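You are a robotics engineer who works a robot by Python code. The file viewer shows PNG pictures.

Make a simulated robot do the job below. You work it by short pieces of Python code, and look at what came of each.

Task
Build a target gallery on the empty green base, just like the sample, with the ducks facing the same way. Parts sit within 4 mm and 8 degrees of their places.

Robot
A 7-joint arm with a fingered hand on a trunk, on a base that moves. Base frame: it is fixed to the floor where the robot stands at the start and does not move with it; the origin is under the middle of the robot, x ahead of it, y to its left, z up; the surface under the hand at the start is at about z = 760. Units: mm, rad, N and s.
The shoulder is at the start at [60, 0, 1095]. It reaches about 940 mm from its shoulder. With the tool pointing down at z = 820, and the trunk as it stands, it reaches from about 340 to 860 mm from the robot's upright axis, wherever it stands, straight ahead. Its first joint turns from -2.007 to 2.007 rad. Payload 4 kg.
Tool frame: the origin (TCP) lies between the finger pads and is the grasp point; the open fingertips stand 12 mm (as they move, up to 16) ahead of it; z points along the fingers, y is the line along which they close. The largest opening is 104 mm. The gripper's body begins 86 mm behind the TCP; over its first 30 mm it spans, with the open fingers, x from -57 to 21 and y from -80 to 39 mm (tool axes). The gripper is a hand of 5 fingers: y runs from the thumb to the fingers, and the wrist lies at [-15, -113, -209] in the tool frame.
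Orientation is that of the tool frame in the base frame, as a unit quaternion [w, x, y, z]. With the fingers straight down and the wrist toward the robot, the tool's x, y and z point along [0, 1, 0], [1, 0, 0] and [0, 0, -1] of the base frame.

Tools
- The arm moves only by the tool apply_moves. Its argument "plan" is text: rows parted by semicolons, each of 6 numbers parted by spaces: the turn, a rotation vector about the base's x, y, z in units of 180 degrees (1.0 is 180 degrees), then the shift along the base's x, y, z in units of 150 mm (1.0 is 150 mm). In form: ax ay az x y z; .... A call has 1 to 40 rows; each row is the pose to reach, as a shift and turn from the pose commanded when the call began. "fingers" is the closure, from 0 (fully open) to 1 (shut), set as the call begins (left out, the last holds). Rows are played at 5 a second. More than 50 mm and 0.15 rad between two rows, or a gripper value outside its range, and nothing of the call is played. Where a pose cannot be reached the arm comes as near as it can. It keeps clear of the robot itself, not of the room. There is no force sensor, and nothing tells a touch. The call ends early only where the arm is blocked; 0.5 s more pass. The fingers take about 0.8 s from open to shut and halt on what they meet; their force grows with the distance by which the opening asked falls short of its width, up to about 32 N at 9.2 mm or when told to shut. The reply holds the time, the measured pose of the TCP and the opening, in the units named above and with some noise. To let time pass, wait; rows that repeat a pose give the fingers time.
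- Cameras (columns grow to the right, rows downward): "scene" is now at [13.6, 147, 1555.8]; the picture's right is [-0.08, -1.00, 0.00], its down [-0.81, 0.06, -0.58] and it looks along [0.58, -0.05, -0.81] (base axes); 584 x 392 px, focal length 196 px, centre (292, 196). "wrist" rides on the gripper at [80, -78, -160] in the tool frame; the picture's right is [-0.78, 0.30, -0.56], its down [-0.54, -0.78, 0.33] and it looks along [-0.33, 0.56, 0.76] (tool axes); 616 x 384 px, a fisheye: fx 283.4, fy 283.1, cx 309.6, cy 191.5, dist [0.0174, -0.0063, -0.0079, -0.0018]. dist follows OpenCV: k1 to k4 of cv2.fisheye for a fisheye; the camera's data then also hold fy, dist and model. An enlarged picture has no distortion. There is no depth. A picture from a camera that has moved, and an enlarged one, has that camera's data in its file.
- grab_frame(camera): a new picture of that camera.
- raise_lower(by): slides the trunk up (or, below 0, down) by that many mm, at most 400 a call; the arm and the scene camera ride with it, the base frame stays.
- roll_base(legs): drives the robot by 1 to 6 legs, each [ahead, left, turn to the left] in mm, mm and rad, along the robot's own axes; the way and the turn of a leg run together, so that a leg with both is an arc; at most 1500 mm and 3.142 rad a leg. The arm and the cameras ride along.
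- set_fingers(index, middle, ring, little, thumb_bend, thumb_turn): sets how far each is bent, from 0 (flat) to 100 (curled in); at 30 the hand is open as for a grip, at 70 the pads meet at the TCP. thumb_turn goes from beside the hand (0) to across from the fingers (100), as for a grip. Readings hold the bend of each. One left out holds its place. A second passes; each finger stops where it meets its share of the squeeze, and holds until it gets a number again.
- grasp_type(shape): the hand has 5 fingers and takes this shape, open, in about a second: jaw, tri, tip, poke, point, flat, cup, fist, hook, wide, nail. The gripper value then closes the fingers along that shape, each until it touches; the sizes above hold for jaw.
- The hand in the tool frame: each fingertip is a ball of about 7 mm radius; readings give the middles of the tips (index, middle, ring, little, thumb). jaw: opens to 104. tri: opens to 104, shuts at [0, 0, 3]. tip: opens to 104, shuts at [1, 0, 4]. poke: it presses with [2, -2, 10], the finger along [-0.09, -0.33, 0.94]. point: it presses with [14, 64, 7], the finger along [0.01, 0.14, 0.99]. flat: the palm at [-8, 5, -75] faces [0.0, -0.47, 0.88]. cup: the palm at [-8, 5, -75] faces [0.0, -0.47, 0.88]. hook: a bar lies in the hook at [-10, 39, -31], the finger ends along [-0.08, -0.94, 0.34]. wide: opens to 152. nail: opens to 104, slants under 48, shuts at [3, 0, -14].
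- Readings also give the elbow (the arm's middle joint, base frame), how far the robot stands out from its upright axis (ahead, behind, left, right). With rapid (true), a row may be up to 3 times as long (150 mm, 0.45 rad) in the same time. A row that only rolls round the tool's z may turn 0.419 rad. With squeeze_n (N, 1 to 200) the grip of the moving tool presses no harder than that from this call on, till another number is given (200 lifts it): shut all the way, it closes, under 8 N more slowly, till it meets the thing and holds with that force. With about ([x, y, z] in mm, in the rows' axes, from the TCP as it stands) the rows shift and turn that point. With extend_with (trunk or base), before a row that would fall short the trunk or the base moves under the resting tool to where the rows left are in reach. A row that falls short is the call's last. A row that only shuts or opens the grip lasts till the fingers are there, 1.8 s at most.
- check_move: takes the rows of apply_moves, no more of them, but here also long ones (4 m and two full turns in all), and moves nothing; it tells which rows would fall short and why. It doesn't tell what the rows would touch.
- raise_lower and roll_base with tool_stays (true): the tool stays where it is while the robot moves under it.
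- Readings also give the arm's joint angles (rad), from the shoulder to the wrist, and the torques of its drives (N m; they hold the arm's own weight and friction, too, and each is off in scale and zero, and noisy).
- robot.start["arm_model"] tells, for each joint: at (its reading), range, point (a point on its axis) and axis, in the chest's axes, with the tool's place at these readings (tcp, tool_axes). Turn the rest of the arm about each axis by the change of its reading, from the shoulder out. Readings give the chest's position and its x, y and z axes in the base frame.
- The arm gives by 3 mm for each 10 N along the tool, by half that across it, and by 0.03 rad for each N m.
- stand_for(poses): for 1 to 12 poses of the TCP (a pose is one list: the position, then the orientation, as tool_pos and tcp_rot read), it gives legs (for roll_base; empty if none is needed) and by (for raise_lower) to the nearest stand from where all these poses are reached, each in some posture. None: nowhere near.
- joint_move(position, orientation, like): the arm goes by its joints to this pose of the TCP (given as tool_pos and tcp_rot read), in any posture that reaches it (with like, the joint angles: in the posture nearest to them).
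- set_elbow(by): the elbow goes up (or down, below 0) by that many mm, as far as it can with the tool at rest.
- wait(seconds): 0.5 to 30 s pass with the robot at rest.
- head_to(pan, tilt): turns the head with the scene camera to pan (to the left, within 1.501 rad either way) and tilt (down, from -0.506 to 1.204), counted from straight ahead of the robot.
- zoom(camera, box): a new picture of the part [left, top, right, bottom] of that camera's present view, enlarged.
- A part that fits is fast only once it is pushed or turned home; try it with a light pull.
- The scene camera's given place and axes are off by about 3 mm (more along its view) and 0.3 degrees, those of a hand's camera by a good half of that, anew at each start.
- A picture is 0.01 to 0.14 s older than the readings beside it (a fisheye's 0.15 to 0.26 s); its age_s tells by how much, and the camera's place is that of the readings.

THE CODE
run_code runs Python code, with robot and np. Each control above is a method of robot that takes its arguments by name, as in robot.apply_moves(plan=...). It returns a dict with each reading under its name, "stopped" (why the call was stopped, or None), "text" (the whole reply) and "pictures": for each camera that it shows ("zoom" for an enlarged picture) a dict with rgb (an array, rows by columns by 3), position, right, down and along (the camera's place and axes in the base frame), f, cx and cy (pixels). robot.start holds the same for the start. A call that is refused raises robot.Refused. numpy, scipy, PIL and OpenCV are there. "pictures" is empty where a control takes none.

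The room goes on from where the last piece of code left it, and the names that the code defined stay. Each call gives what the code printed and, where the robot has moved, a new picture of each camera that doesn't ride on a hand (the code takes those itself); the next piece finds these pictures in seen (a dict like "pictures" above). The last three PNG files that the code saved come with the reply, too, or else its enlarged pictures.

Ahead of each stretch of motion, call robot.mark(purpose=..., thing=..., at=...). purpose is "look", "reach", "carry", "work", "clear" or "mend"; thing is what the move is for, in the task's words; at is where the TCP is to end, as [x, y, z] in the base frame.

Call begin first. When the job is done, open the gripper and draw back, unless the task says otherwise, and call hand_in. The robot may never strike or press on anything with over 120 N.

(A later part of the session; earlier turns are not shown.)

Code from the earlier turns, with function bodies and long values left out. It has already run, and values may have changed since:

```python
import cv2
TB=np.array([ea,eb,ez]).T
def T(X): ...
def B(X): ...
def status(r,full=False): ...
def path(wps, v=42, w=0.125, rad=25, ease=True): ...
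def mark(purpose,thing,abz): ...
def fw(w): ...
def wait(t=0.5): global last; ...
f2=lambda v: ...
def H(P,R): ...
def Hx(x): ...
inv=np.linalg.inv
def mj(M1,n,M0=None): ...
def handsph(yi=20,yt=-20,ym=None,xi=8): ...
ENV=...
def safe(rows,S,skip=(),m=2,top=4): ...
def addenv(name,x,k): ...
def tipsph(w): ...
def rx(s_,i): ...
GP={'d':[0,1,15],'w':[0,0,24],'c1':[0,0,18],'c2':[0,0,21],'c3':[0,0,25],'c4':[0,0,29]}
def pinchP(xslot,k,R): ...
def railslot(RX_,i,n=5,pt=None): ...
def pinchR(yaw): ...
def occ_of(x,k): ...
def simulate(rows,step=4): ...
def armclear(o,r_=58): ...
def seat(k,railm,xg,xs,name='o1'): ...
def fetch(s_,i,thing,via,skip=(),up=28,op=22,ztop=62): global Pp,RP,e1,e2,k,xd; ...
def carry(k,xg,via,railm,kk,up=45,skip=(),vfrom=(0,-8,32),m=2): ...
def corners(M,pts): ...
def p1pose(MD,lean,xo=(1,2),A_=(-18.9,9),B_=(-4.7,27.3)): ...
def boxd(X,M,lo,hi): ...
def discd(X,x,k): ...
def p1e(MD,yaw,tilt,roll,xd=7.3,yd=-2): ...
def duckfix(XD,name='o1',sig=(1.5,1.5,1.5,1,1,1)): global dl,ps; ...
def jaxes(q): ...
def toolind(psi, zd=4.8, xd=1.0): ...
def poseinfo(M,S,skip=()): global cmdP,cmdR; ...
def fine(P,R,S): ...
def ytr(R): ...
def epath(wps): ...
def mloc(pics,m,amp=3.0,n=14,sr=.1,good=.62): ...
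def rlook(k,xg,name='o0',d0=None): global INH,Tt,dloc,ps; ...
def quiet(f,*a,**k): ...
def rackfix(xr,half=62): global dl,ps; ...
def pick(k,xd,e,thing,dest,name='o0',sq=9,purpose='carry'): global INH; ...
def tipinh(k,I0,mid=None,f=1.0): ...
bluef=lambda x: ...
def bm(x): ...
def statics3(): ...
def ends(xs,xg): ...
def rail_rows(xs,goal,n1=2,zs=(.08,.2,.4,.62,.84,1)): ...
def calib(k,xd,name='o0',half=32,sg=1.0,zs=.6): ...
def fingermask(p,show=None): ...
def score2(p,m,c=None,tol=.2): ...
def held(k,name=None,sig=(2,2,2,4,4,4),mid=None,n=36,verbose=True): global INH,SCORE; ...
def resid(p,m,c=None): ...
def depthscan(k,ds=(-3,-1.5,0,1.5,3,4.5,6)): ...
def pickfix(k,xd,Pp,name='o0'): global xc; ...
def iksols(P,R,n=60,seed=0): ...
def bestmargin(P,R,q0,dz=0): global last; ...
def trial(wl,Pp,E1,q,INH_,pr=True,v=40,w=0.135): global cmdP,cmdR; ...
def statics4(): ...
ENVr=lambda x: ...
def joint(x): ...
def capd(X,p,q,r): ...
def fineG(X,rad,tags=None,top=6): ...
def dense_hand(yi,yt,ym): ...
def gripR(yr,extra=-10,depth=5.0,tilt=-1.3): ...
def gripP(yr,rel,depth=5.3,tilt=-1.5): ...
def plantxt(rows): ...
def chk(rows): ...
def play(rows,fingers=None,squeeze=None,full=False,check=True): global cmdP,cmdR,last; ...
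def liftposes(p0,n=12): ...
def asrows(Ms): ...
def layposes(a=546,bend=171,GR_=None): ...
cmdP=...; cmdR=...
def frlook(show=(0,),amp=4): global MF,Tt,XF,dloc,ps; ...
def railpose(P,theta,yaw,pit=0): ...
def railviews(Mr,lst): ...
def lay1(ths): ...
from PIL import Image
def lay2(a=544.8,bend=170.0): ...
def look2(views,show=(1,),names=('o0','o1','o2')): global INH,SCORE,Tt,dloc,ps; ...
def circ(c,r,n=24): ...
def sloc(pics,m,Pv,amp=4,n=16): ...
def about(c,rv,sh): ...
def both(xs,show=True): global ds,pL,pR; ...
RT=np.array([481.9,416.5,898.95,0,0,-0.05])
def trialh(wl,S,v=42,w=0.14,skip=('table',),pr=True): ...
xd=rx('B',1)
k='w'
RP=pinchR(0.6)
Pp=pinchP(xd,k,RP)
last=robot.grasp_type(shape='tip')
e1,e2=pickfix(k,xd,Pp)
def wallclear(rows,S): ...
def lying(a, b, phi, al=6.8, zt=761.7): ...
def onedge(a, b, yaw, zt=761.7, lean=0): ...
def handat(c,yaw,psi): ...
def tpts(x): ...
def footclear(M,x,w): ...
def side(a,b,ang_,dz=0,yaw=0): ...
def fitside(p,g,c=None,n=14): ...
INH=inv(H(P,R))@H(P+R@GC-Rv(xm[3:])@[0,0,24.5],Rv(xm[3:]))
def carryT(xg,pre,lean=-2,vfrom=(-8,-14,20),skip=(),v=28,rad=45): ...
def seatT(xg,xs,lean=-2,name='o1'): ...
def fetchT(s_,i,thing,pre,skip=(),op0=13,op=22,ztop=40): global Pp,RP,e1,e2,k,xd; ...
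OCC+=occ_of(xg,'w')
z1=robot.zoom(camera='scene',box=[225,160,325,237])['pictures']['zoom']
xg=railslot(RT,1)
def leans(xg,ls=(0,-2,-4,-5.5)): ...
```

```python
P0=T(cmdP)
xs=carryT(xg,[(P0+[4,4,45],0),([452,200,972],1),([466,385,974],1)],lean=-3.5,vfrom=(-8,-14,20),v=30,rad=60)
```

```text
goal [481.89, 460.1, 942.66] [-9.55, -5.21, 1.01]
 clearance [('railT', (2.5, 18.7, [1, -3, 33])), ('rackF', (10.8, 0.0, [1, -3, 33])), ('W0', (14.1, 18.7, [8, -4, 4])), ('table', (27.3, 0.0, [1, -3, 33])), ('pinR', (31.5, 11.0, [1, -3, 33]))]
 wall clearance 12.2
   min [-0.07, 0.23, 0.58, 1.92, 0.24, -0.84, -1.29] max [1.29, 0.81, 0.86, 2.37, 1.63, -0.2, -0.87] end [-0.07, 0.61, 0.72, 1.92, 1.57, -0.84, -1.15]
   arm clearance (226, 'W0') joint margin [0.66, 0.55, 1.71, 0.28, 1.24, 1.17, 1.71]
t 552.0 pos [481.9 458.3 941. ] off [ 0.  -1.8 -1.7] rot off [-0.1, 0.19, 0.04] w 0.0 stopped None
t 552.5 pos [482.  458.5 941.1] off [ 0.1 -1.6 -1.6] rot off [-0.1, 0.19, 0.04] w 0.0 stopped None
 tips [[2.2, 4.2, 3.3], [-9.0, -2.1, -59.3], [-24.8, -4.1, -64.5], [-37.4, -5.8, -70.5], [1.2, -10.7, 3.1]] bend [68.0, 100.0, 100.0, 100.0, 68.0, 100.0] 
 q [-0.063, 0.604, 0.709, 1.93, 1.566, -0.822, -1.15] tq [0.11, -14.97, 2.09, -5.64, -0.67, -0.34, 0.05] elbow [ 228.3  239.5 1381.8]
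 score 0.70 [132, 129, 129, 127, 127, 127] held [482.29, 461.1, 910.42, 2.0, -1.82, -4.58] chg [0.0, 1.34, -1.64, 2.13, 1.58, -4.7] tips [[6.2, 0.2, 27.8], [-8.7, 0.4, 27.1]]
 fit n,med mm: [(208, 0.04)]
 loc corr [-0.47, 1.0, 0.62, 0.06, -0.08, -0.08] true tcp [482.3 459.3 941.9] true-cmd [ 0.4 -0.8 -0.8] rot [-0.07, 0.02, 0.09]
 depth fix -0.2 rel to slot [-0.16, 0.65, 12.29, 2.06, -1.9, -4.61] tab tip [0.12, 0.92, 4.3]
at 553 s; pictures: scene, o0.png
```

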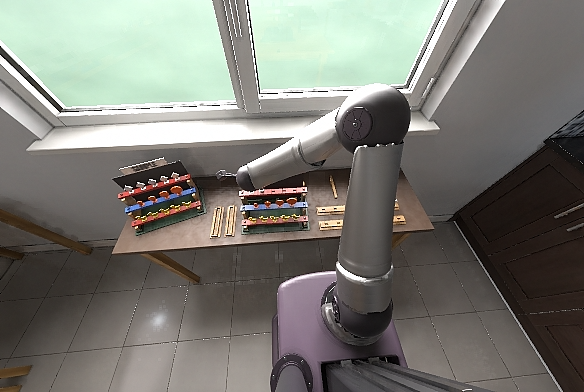

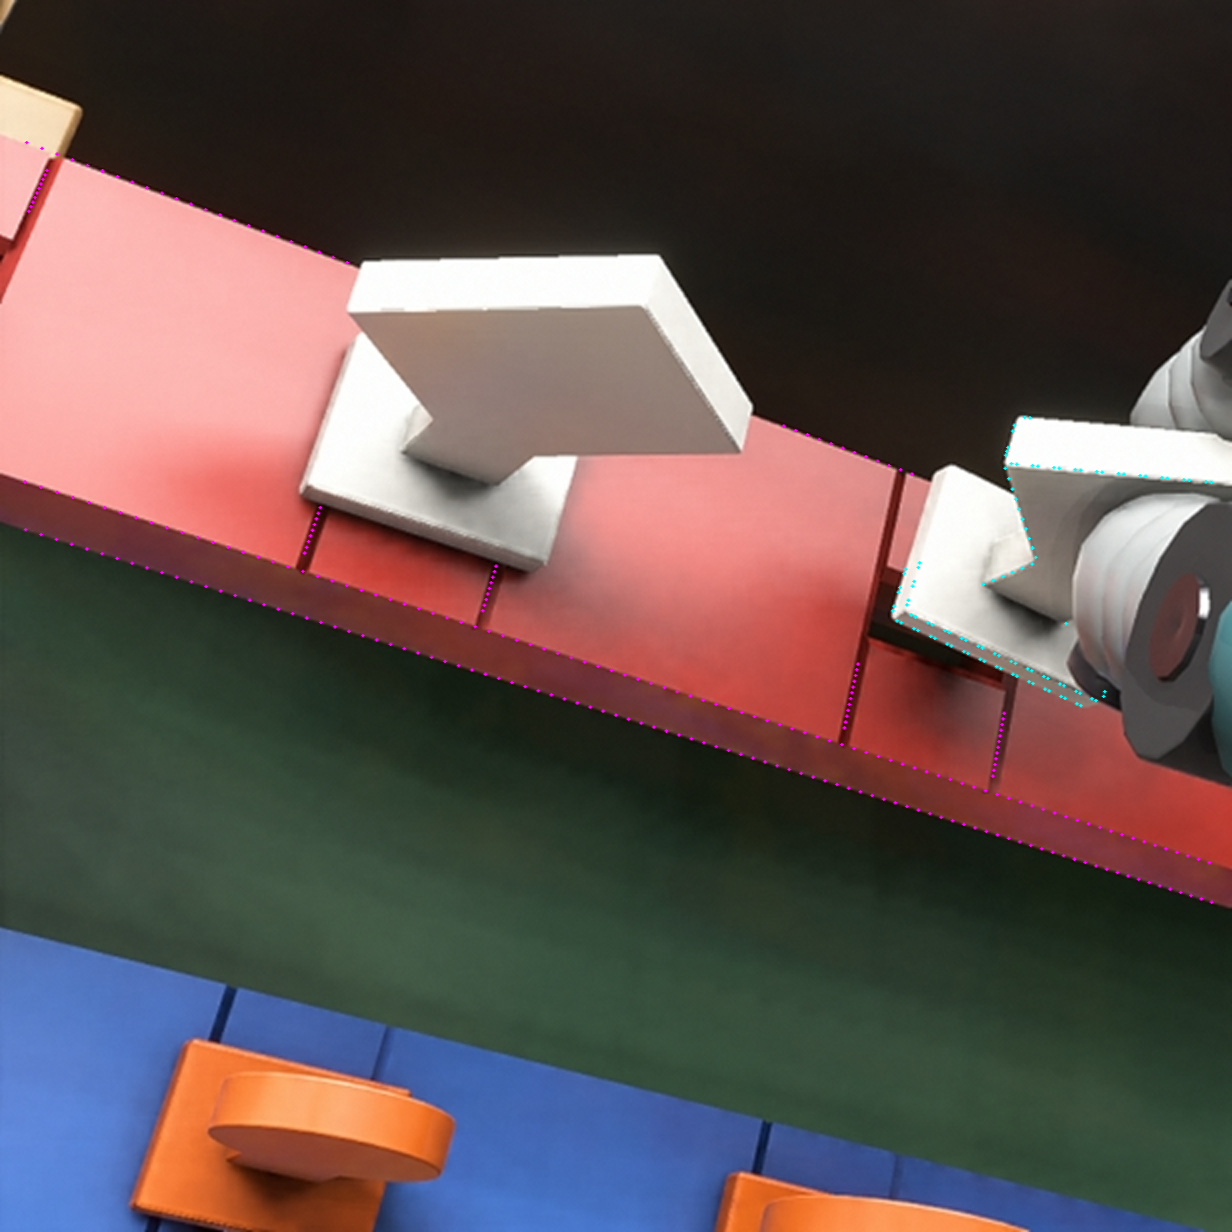

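```python
ok,xs=seatT(xg,xs+[0,0.3,0.4,0,0,0.8],lean=-2.8);leans(xg,(-2.8,))
```

```text
wall clearance 9.0
t 554.0 pos [481.6 459.5 930.7] off [ 0.2 -0.8  0.3] rot off [-0.28, -0.26, -0.01] w 0.0 stopped None
t 554.5 pos [481.5 459.5 930.7] off [ 0.1 -0.9  0.3] rot off [-0.28, -0.26, -0.01] w 0.0 stopped None
 score 0.76 [127, 127, 127, 127, 127, 127] held [482.24, 460.58, 900.67, 0.14, -3.08, -0.07] chg [0.67, -0.49, -0.35, 0.29, -0.07, 0.94] tips [[5.7, 0.6, 28.0], [-8.4, -0.3, 27.7]]
 fit n,med mm: [(210, 0.04)]
 loc corr [-0.78, 0.82, -0.96, 0.01, -0.08, 0.02] true tcp [480.9 460.3 930.8] true-cmd [-0.5 -0.   0.4] rot [-0.22, -0.26, -0.06]
 depth fix -0.4 rel to slot [-0.61, 0.0, 1.1, 0.15, -3.16, -0.0] tab tip [-0.16, 0.03, -6.89]
 seated
plate at tool y -1.7
-2.8 [481.41, 460.36, 930.52] [-5.6, -6.32, -1.4] [(10.1, [-9, 32, -30]), (6.2, [8, 36, -33]), (9.0, [8, 36, -33])]
at 555 s; pictures: scene, o1.png
```

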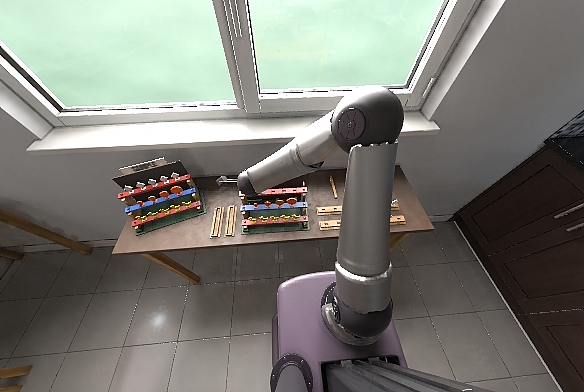

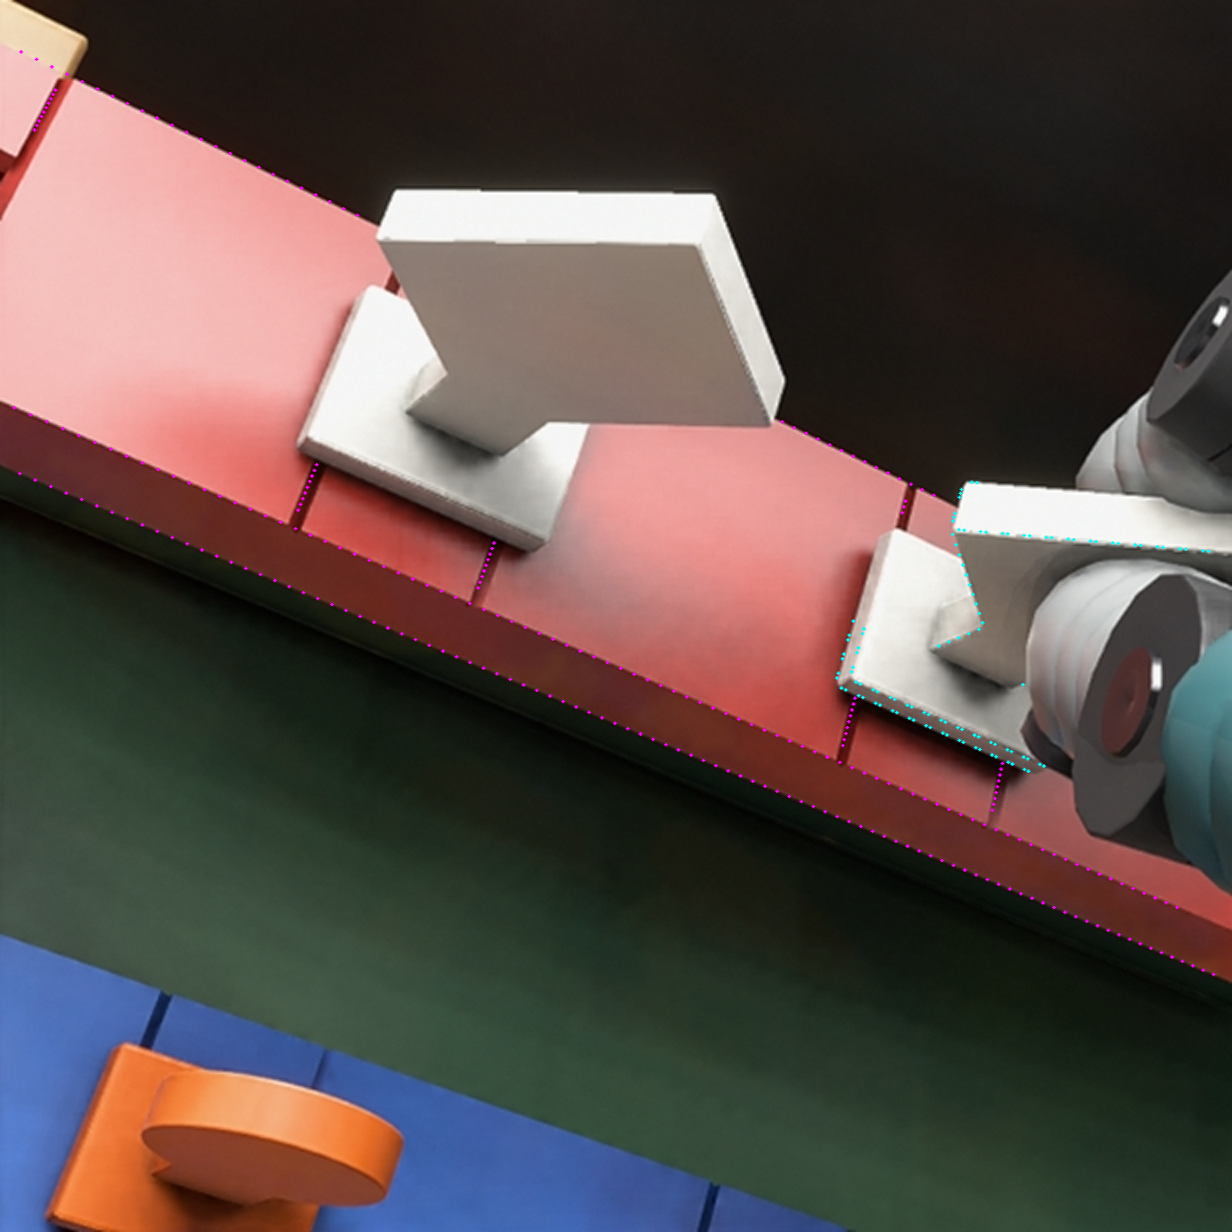

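```python
addenv('W1',xg,'w');OCC+=occ_of(xg,'w');GP['w']=[0,0,24.5]
fetchT('B',3,'third white diamond',[[462,280,968],[457,80,885]],skip=('W1',))
z1=robot.zoom(camera='scene',box=[225,160,325,237])['pictures']['zoom'];Image.fromarray(cv2.resize(z1['rgb'],None,fx=2,fy=2,interpolation=cv2.INTER_CUBIC)).save('a.png')
```

```text
clearance [('B3', (17.6, 16.7, [0, -14, 3])), ('railT', (20.0, 0.0, [0, -14, 3])), ('W0', (25.0, 0.0, [0, -14, 3])), ('C1', (39.0, 1.7, [0, -14, 3])), ('C0', (48.3, 1.7, [0, -14, 3]))]
 wall clearance 6.5
   min [-0.08, 0.29, 0.58, 1.95, 0.36, -0.81, -1.36] max [1.18, 0.83, 0.72, 2.24, 1.6, -0.24, -0.96] end [1.18, 0.83, 0.71, 2.07, 0.36, -0.24, -1.03]
   arm clearance (211, 'W1') joint margin [0.77, 0.6, 1.84, 0.41, 1.27, 1.19, 1.64]
t 559.7 pos [456.3  26.6 846.6] off [-0.2 -1.3  0. ] rot off [-0.31, -0.04, -0.32] w 14.1 stopped None
 clearance [('rackB', (16.8, 4.7, [0, -18, 3])), ('table', (33.3, 4.7, [0, -18, 3]))]
t 561.0 pos [457.8  26.1 808.3] off [ 1.3 -1.8  1.7] rot off [-0.24, 0.05, -0.31] w 21.6 stopped None
t 561.5 pos [457.8  26.1 808.3] off [ 1.3 -1.8  1.7] rot off [-0.31, -0.04, -0.32] w 21.6 stopped None
 loc score 0.48 try 7 fit n,med mm: [(399, 0.09)]
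 loc corr [0.46, 1.83, 1.75, 0.03, -0.14, -0.04] true tcp [457.3  27.1 809.2] true-cmd [ 0.8 -0.8  2.6] rot [-0.22, -0.15, -0.2]
 calib 0.9 [454.32, 28.75, 778.42, -0.03, 0.06, 0.57, 15.04, 23.99, 17.16] d [0.27, -0.05, 0.12, -0.03, 0.06, -0.03, 0.04, 0.09, 0.01] sd [0.22, 0.27, 0.57, 0.24, 0.19, 0.31, 0.12, 0.2, 0.18]
 err rack [0.8, -0.81, 2.57] err part [0.52, -0.79, 2.44] off [ 1.3 -1.8  1.7]
at 561 s; pictures: scene, o0.png, a.png
```

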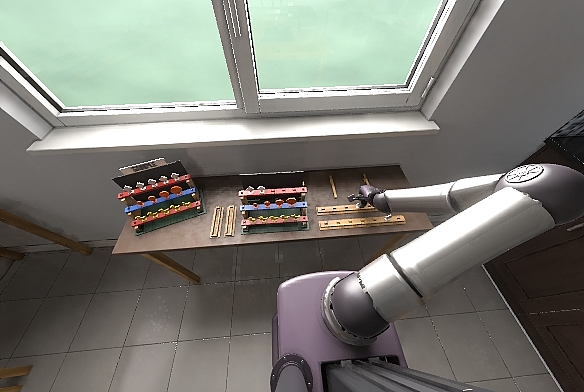

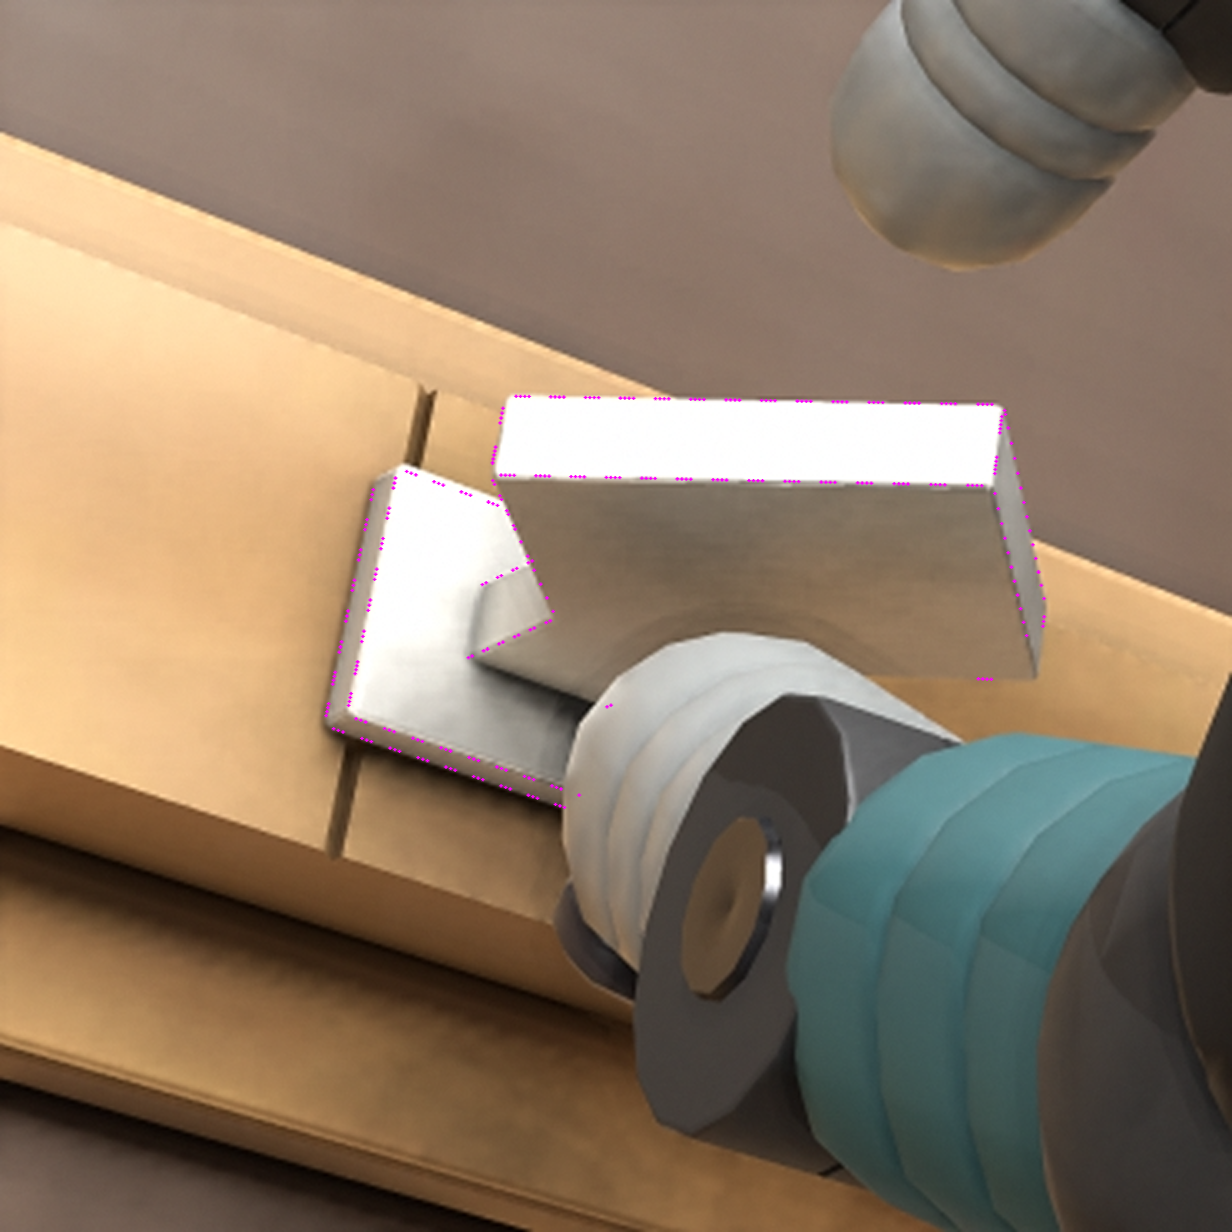

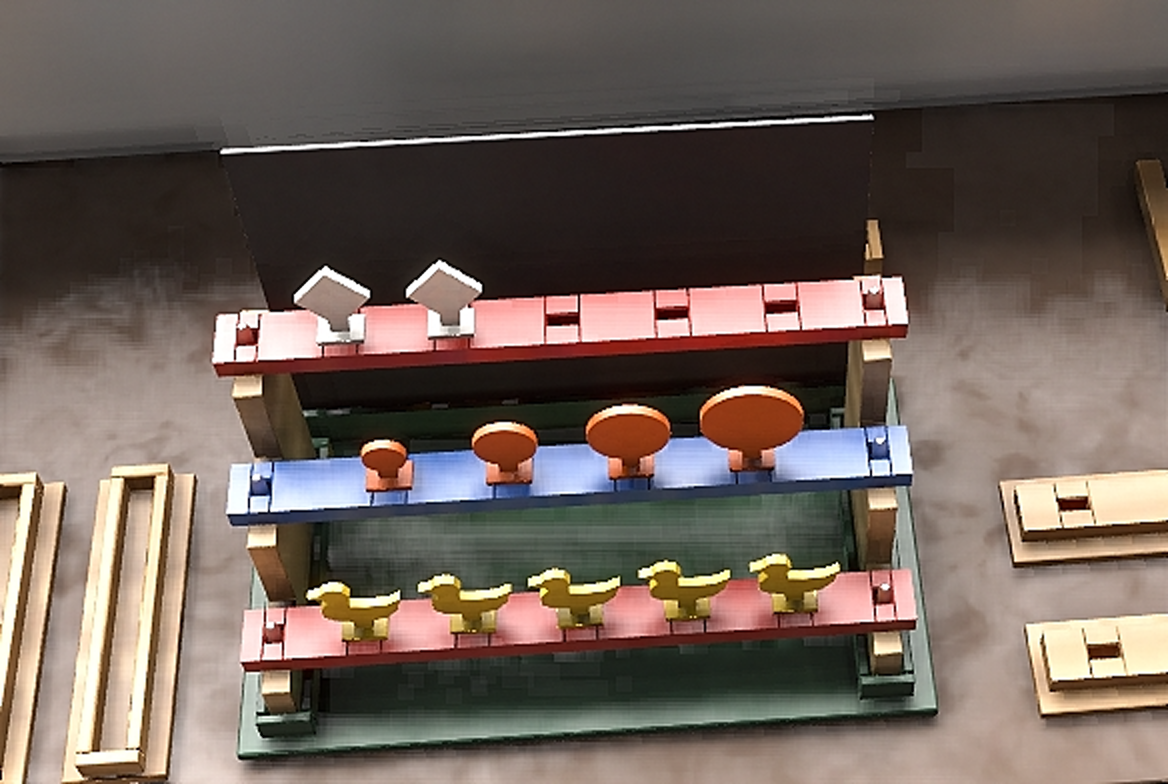

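```python
xg=railslot(RT,2)
x,s=pick(k,xd,np.array([0.5,-0.5,2.0]),'third white diamond',xg[:3]+[0,0,29],sq=8);leans(xg)
```

```text
t 562.8 pos [456.2  27.6 804.2] off [ 0.2 -0.8 -0.4] rot off [-0.24, 0.05, -0.31] w 1.7 stopped None
 tips [2.3, 6.3, 4.3] [0.7, -9.0, 3.3]
t 564.4 pos [456.2  28.  825.7] off [ 0.2 -0.4  1.1] rot off [-0.31, -0.04, -0.32] w 1.5 stopped None
 score 0.82 [140, 140, 140, 140, 140, 140] held [455.04, 27.84, 797.41, 0.3, 2.89, 0.07] chg [2.12, 0.54, 1.71, 0.53, 2.83, -0.63] tips [[6.0, 0.0, 23.1], [-7.8, 0.7, 23.9]]
 score 0.82 [2.3, 6.3, 4.3] [0.8, -7.3, 1.8]
plate at tool y 0.7
0 [480.89, 415.33, 926.32] [-9.14, -6.99, -0.18] [(9.9, [8, 31, -33]), (5.7, [8, 36, -33]), (8.6, [8, 36, -33])]
-2 [479.77, 415.33, 926.27] [-9.18, -8.97, 0.14] [(12.5, [8, 31, -33]), (8.3, [8, 36, -33]), (11.2, [8, 36, -33])]
-4 [478.64, 415.33, 926.19] [-9.24, -10.94, 0.46] [(15.0, [8, 31, -33]), (11.0, [8, 36, -33]), (13.8, [8, 36, -33])]
-5.5 [477.8, 415.33, 926.1] [-9.29, -12.42, 0.71] [(16.9, [8, 31, -33]), (12.9, [8, 36, -33]), (15.8, [8, 36, -33])]
at 564 s; pictures: scene, o0.png
```

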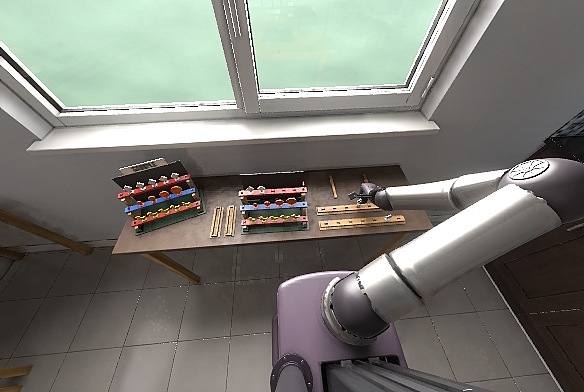

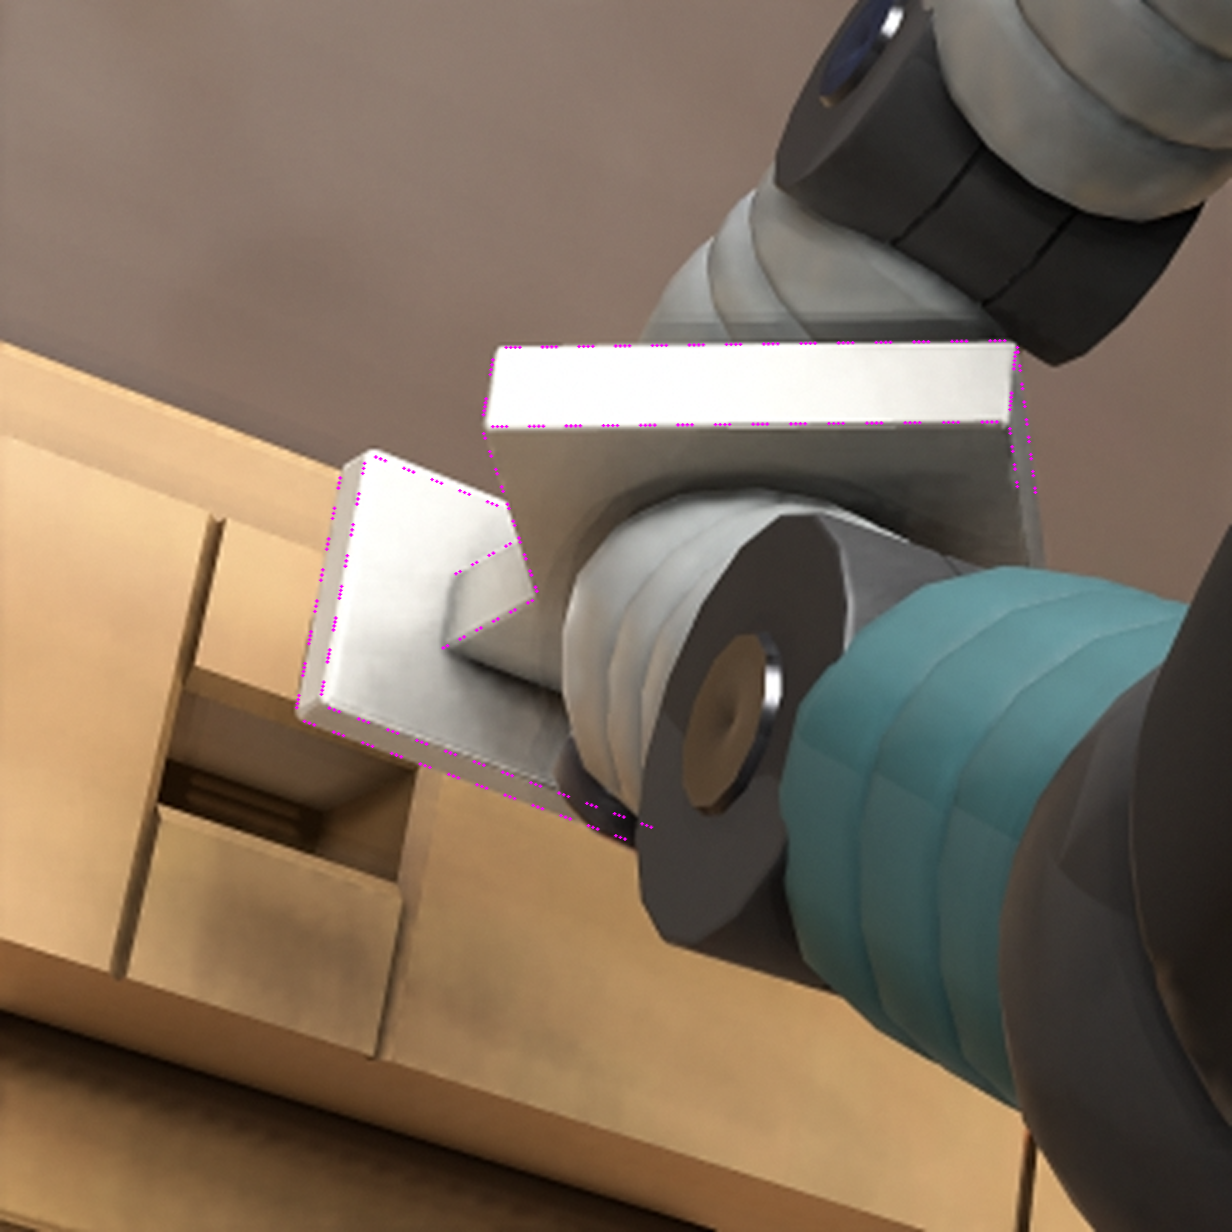

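```python
del ENV['B3'];P0=T(cmdP)
xs=carryT(xg,[(P0+[1,4,45],0),([463,190,972],1),([466,345,974],1)],lean=-1,vfrom=(-8,-14,20),v=30,rad=60)
```

```text
goal [479.93, 415.33, 940.0] [-9.16, -7.98, -0.02]
 clearance [('railT', (2.5, 17.7, [1, -3, 30])), ('rackB', (11.4, 0.0, [1, -3, 30])), ('W1', (14.1, 17.7, [8, -1, 2])), ('table', (27.9, 0.0, [1, -3, 30])), ('pinR', (30.8, 11.7, [1, -3, 30]))]
 wall clearance 14.5
   min [0.04, 0.26, 0.64, 2.04, 0.34, -0.81, -1.17] max [1.18, 0.86, 0.76, 2.27, 1.48, -0.22, -0.91] end [0.04, 0.57, 0.74, 2.04, 1.42, -0.81, -1.06]
   arm clearance (225, 'W1') joint margin [0.78, 0.57, 1.81, 0.39, 1.38, 1.2, 1.84]
t 569.3 pos [480.9 415.  938.7] off [ 0.9 -0.4 -1.3] rot off [-0.28, 0.08, -0.2] w 1.0 stopped None
t 569.8 pos [480.7 415.  938.7] off [ 0.8 -0.3 -1.3] rot off [-0.28, 0.08, -0.2] w 1.0 stopped None
 tips [[2.0, 5.1, 4.0], [-8.1, -2.2, -58.9], [-24.5, -4.1, -65.1], [-37.6, -6.2, -70.3], [1.1, -7.1, 2.7]] bend [70.0, 100.0, 100.0, 100.0, 69.0, 100.0] 
 q [0.031, 0.564, 0.716, 2.04, 1.426, -0.801, -1.061] tq [-0.03, -13.85, 1.72, -5.25, -0.68, -0.46, 0.03] elbow [ 217.6  221.6 1392.3]
 score 0.77 [127, 127, 127, 127, 127, 127] held [481.14, 416.64, 911.5, 0.03, -2.26, -2.96] chg [-0.07, 1.1, 0.91, 0.28, -1.29, -2.89] tips [[5.4, -0.8, 22.2], [-6.9, -0.4, 22.3]]
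 fit n,med mm: [(231, 0.05)]
 loc corr [-0.0, 1.0, 1.77, 0.04, -0.11, -0.06] true tcp [479.8 415.5 938.9] true-cmd [-0.2  0.1 -1.1] rot [-0.2, -0.07, -0.08]
 depth fix 0.5 rel to slot [-0.49, 0.92, 13.9, 0.08, -2.37, -2.97] tab tip [-0.16, 0.92, 5.91]
at 570 s; pictures: scene, o0.png
```

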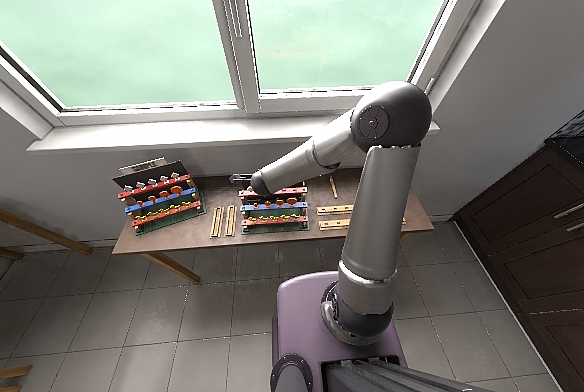

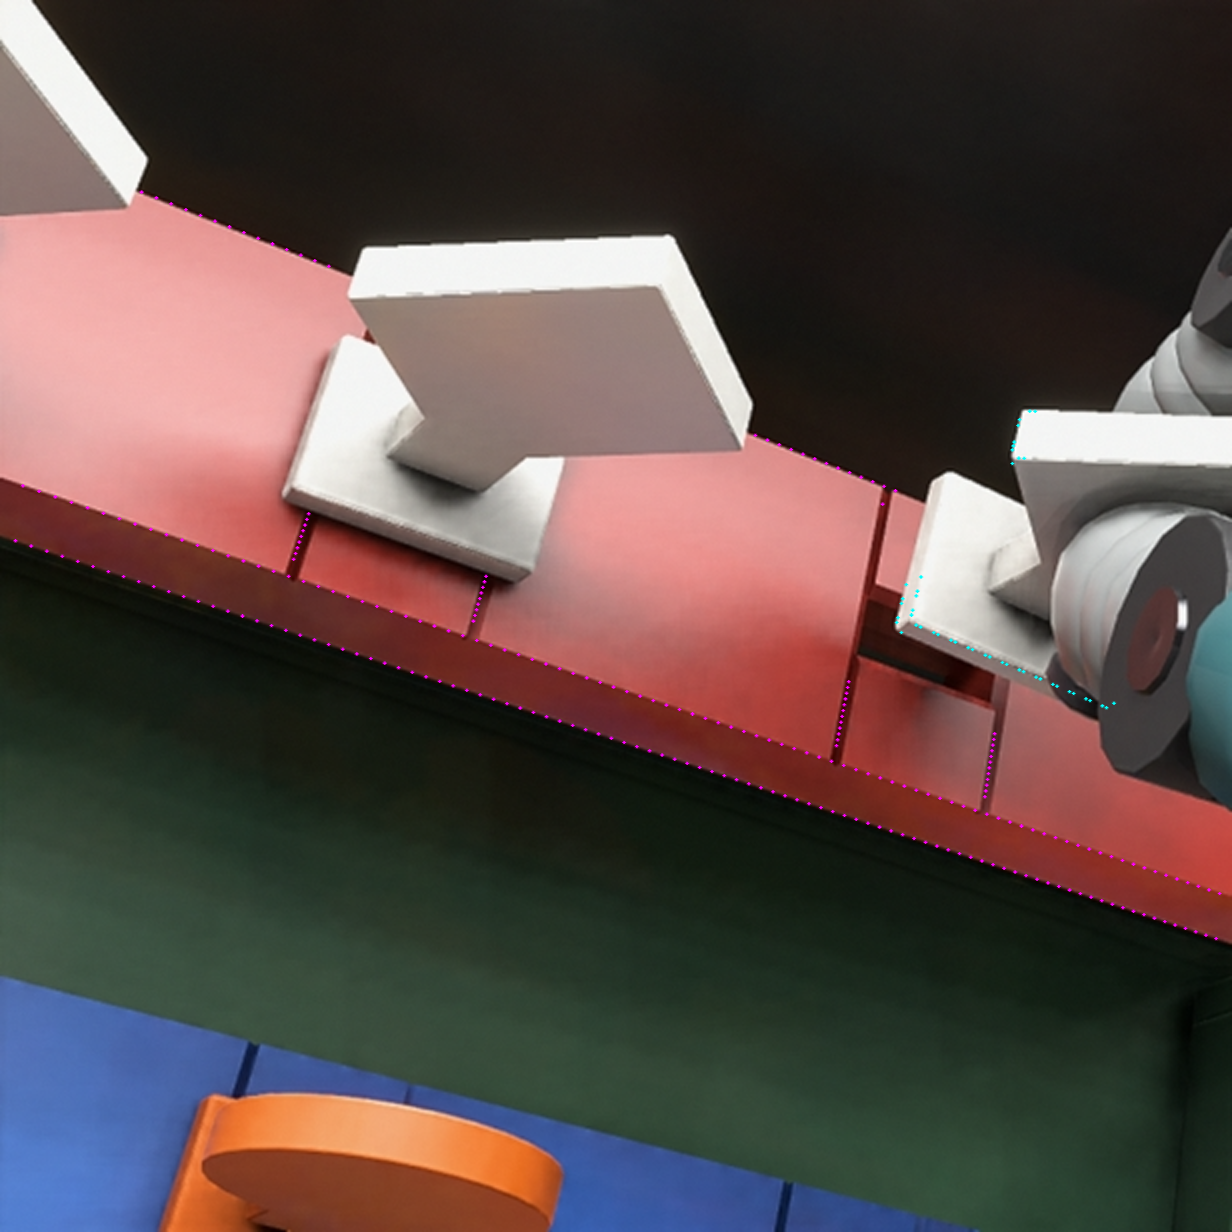

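```python
ok,xs=seatT(xg,xs+[0,-0.2,0.3,0,0,0.6],lean=-2.0);leans(xg,(-2.0,))
```

```text
wall clearance 9.6
t 571.4 pos [479.8 413.7 927.4] off [-0.7 -0.9  1.2] rot off [-0.26, -0.02, -0.31] w 1.0 stopped None
t 571.9 pos [479.6 413.7 927.4] off [-0.8 -0.9  1.2] rot off [-0.26, -0.02, -0.31] w 1.0 stopped None
 score 0.77 [153, 152, 150, 149, 149, 147] held [482.51, 416.47, 900.58, -0.12, -2.93, -1.22] chg [0.33, 0.14, 0.18, 0.02, -0.92, -0.44] tips [[5.2, -0.7, 22.4], [-7.1, -0.4, 22.7]]
 fit n,med mm: [(224, 0.04)]
 loc corr [-1.13, 0.02, 0.58, 0.03, -0.09, -0.03] true tcp [479.6 414.5 927.1] true-cmd [-0.8 -0.2  0.9] rot [-0.29, -0.18, -0.24]
 depth fix 0.3 rel to slot [-0.36, -0.12, 2.0, -0.08, -3.02, -1.2] tab tip [0.06, -0.14, -5.99]
 seated
plate at tool y 0.2
-2.0 [480.31, 414.51, 925.9] [-5.76, -6.82, -0.51] [(11.0, [-9, 32, -30]), (6.2, [8, 36, -33]), (9.2, [8, 36, -33])]
at 572 s; pictures: scene, o1.png
```

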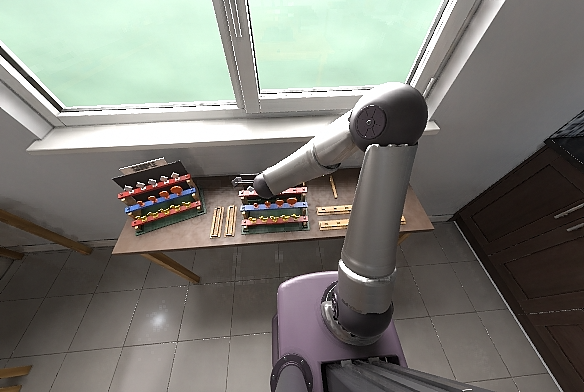

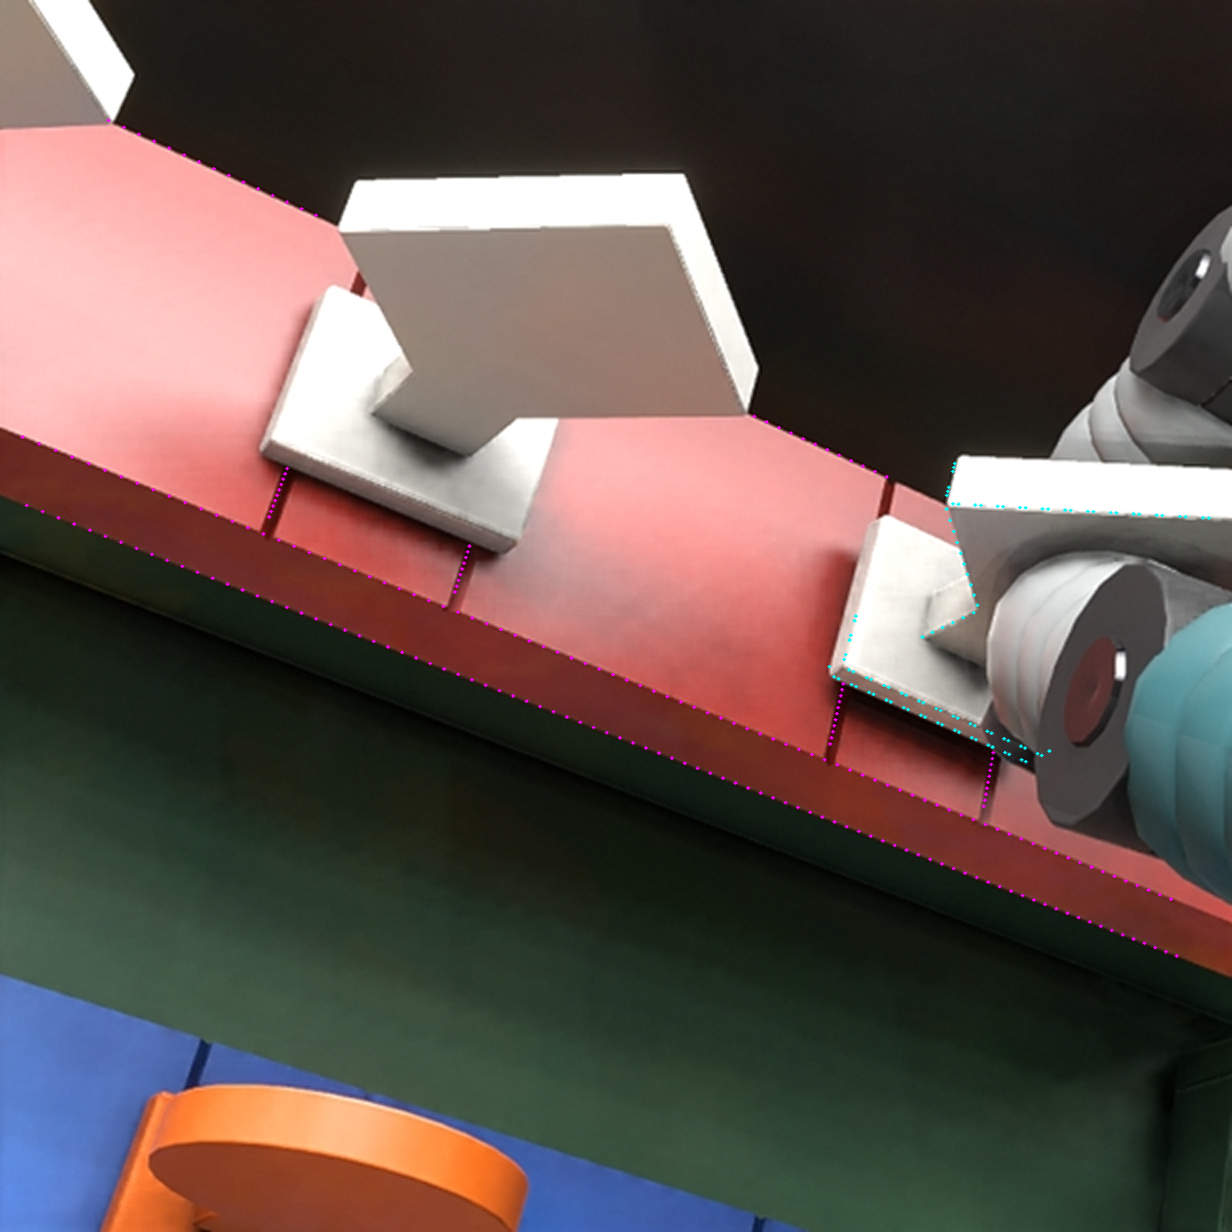

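```python
def fetchT(s_,i,thing,pre,skip=(),op0=13,op=22,ztop=40,sh=-1.2):
    global k,xd,RP,Pp,e1,e2
    k='w';xd=rx(s_,i);RP=pinchR(0.6);Pp=pinchP(xd,k,RP);P0=T(cmdP)
    Pa=P0+[sh,0,0];R0=cmdR
    first=[(B(P0+[sh/2,0,0]),R0),(B(Pa),R0)]
    wps=[(Pa+[0,-12,26],R0),(Pa+[-8,-48,44],R0)]+[(np.array(v,float),RP) for v in pre]+[(Pp+[0,0,ztop],RP)]
    cp=cmdP;globals()['cmdP']=B(Pa)
    try: rows=first+path(wps,v=40,w=0.13,rad=25)
    finally: globals()['cmdP']=cp
    safe(rows,tipsph(op0),skip=('wall',)+tuple(skip),top=5,m=4);assert wallclear(rows,tipsph(op0))>1.5;assert armclear(simulate(rows))>25
    mark('reach',thing,Pp)
    r=play(rows,fingers=fw(op0))
    rows=mj(H(Pp,TB.T@RP),5);safe(rows,tipsph(op),skip=(s_+str(i),),top=2)
    r=play(rows,fingers=fw(op));r=wait();status(r)
    e1,e2=pickfix(k,xd,Pp)
addenv('W2',xg,'w');OCC+=occ_of(xg,'w')
fetchT('F',5,'fourth white diamond',[[455,250,966],[390,-30,885]],skip=('W2',),sh=0)
z1=robot.zoom(camera='scene',box=[225,160,325,237])['pictures']['zoom'];Image.fromarray(cv2.resize(z1['rgb'],None,fx=2,fy=2,interpolation=cv2.INTER_CUBIC)).save('a.png')
```

```text
clearance [('railT', (15.5, 0.0, [0, -14, 3])), ('F5', (17.6, 17.7, [0, -14, 3])), ('W1', (25.5, 0.0, [0, -14, 3])), ('C2', (30.7, 1.7, [0, -14, 3])), ('C1', (37.0, 0.0, [0, -14, 3]))]
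 wall clearance 6.7
   min [0.04, 0.26, 0.6, 1.99, 0.18, -0.77, -1.31] max [1.59, 0.9, 0.86, 2.3, 1.48, -0.01, -0.94] end [1.59, 0.9, 0.79, 1.99, 0.18, -0.01, -1.19]
   arm clearance (209, 'W2') joint margin [0.37, 0.57, 1.7, 0.35, 1.38, 1.24, 1.69]
t 577.4 pos [383.8 -85.2 847.1] off [ 1.1 -2.4  0.5] rot off [-0.06, -0.1, -0.31] w 14.1 stopped None
 clearance [('rackF', (16.8, 4.7, [0, -18, 3])), ('rackB', (33.0, 4.7, [0, 23, 0]))]
t 578.6 pos [381.7 -83.6 807.7] off [-1.  -0.8  1.1] rot off [-0.06, -0.1, -0.31] w 22.2 stopped None
t 579.1 pos [381.6 -83.4 807.7] off [-1.1 -0.5  1.1] rot off [-0.06, -0.1, -0.31] w 22.2 stopped None
 loc score 0.52 try 0 fit n,med mm: [(492, 0.14)]
 loc corr [0.07, 0.61, 1.52, -0.0, -0.2, -0.01] true tcp [382.5 -82.  808. ] true-cmd [-0.2  0.8  1.4] rot [-0.2, -0.43, -0.12]
 calib 0.95 [380.38, -81.78, 778.41, -0.01, -0.04, 0.61, 14.98, 23.75, 17.09] d [0.11, 0.16, 0.11, -0.01, -0.04, 0.03, -0.02, -0.15, -0.06] sd [0.22, 0.27, 0.56, 0.24, 0.19, 0.26, 0.12, 0.2, 0.18]
 err rack [-0.23, 0.82, 1.43] err part [-0.29, 0.64, 1.31] off [-1.1 -0.5  1.1]
at 579 s; pictures: scene, o0.png, a.png
```

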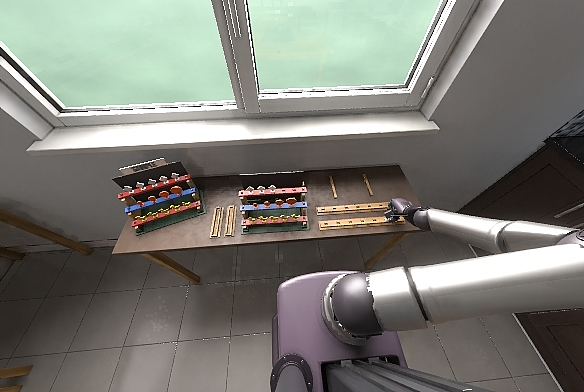

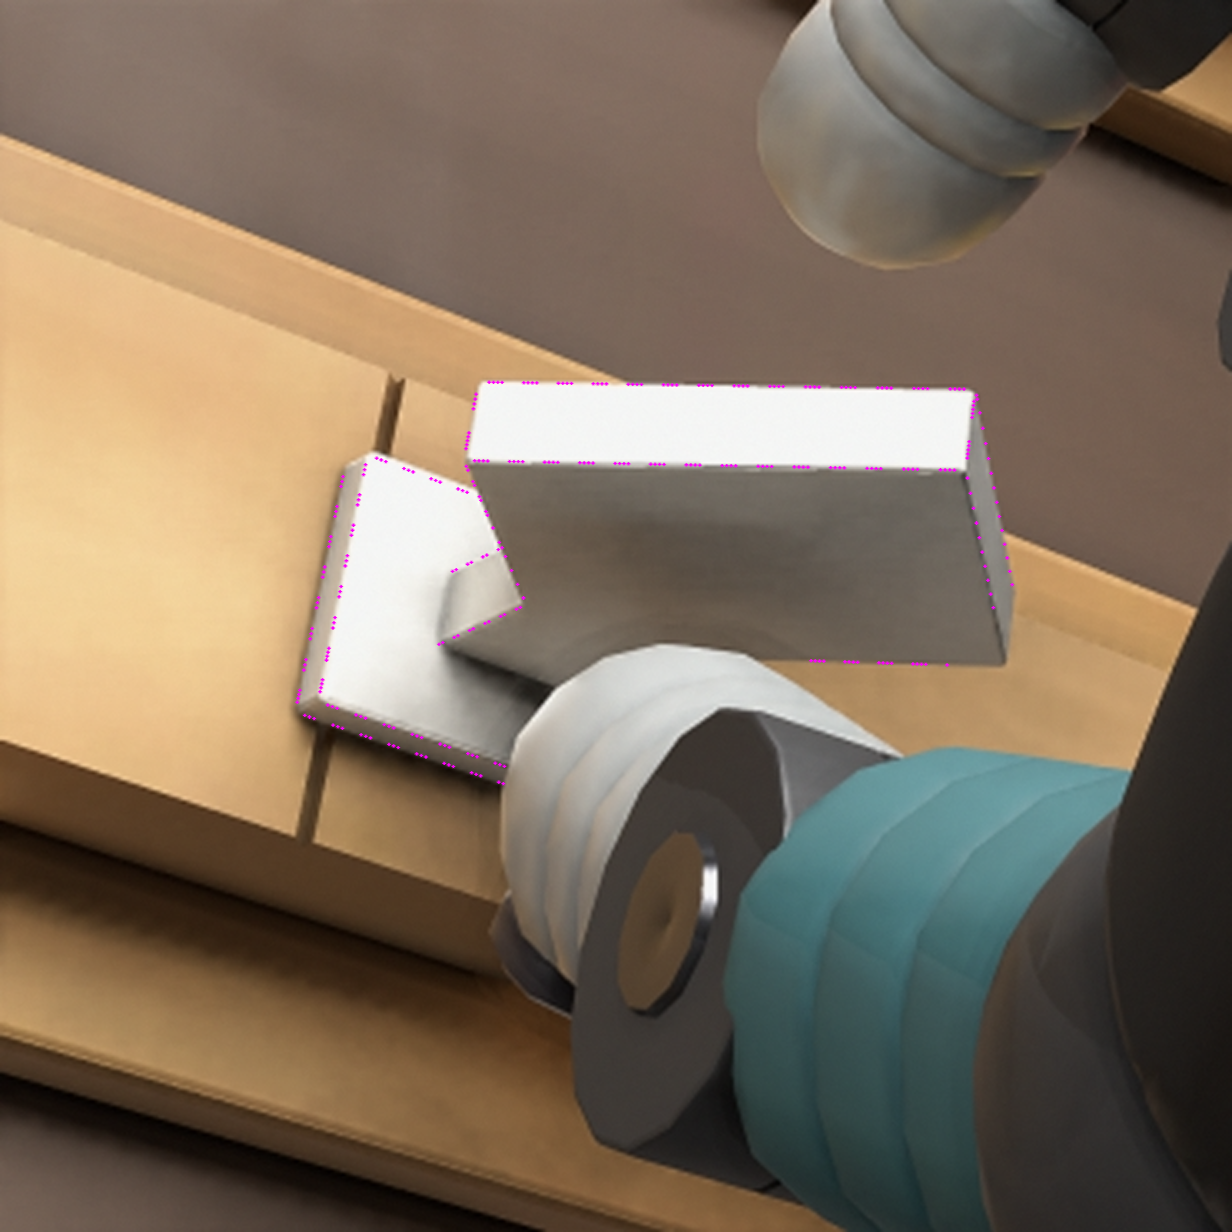

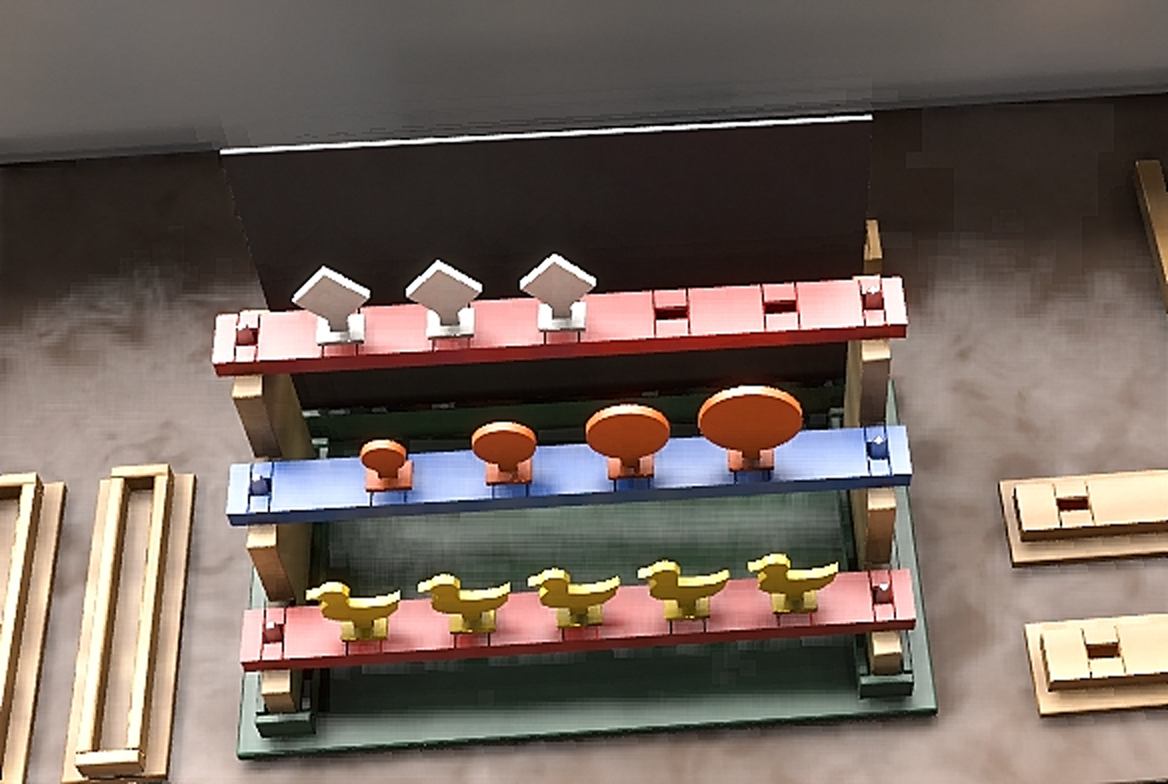

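```python
xg=railslot(RT,3)
x,s=pick(k,xd,np.array([0.2,0.6,0.7]),'fourth white diamond',xg[:3]+[0,0,29],sq=8);leans(xg)
```

```text
t 581.1 pos [382.5 -82.8 807.1] off [-0.   0.6  1.2] rot off [-0.06, -0.1, -0.31] w 0.0 stopped None
 tips [2.3, 2.9, 3.7] [0.0, -11.3, 3.3]
t 582.8 pos [382.2 -85.2 826.8] off [-0.3 -1.7  0.9] rot off [-0.06, -0.1, -0.31] w 0.0 stopped None
 score 0.91 [158, 158, 158, 158, 158, 158] held [379.23, -83.3, 796.64, -0.2, -2.51, 0.71] chg [1.35, 0.56, -1.21, -0.11, -2.5, 0.19] tips [[5.7, 0.2, 25.8], [-8.7, 0.3, 25.8]]
 score 0.9 [2.3, 2.9, 3.7] [0.0, -11.3, 3.3]
plate at tool y -2.7
0 [484.2, 369.89, 929.18] [-9.74, -1.72, -0.37] [(5.2, [-9, 32, -30]), (-0.7, [8, 36, -33]), (2.2, [8, 36, -33])]
-2 [482.97, 369.89, 929.24] [-9.76, -3.69, -0.04] [(7.6, [-9, 32, -30]), (2.1, [8, 36, -33]), (4.9, [8, 36, -33])]
-4 [481.74, 369.89, 929.27] [-9.79, -5.66, 0.3] [(10.0, [-9, 32, -30]), (4.8, [8, 36, -33]), (7.6, [8, 36, -33])]
-5.5 [480.82, 369.9, 929.27] [-9.82, -7.14, 0.56] [(11.9, [-9, 32, -30]), (6.9, [8, 36, -33]), (9.7, [8, 36, -33])]
at 583 s; pictures: scene, o0.png
```

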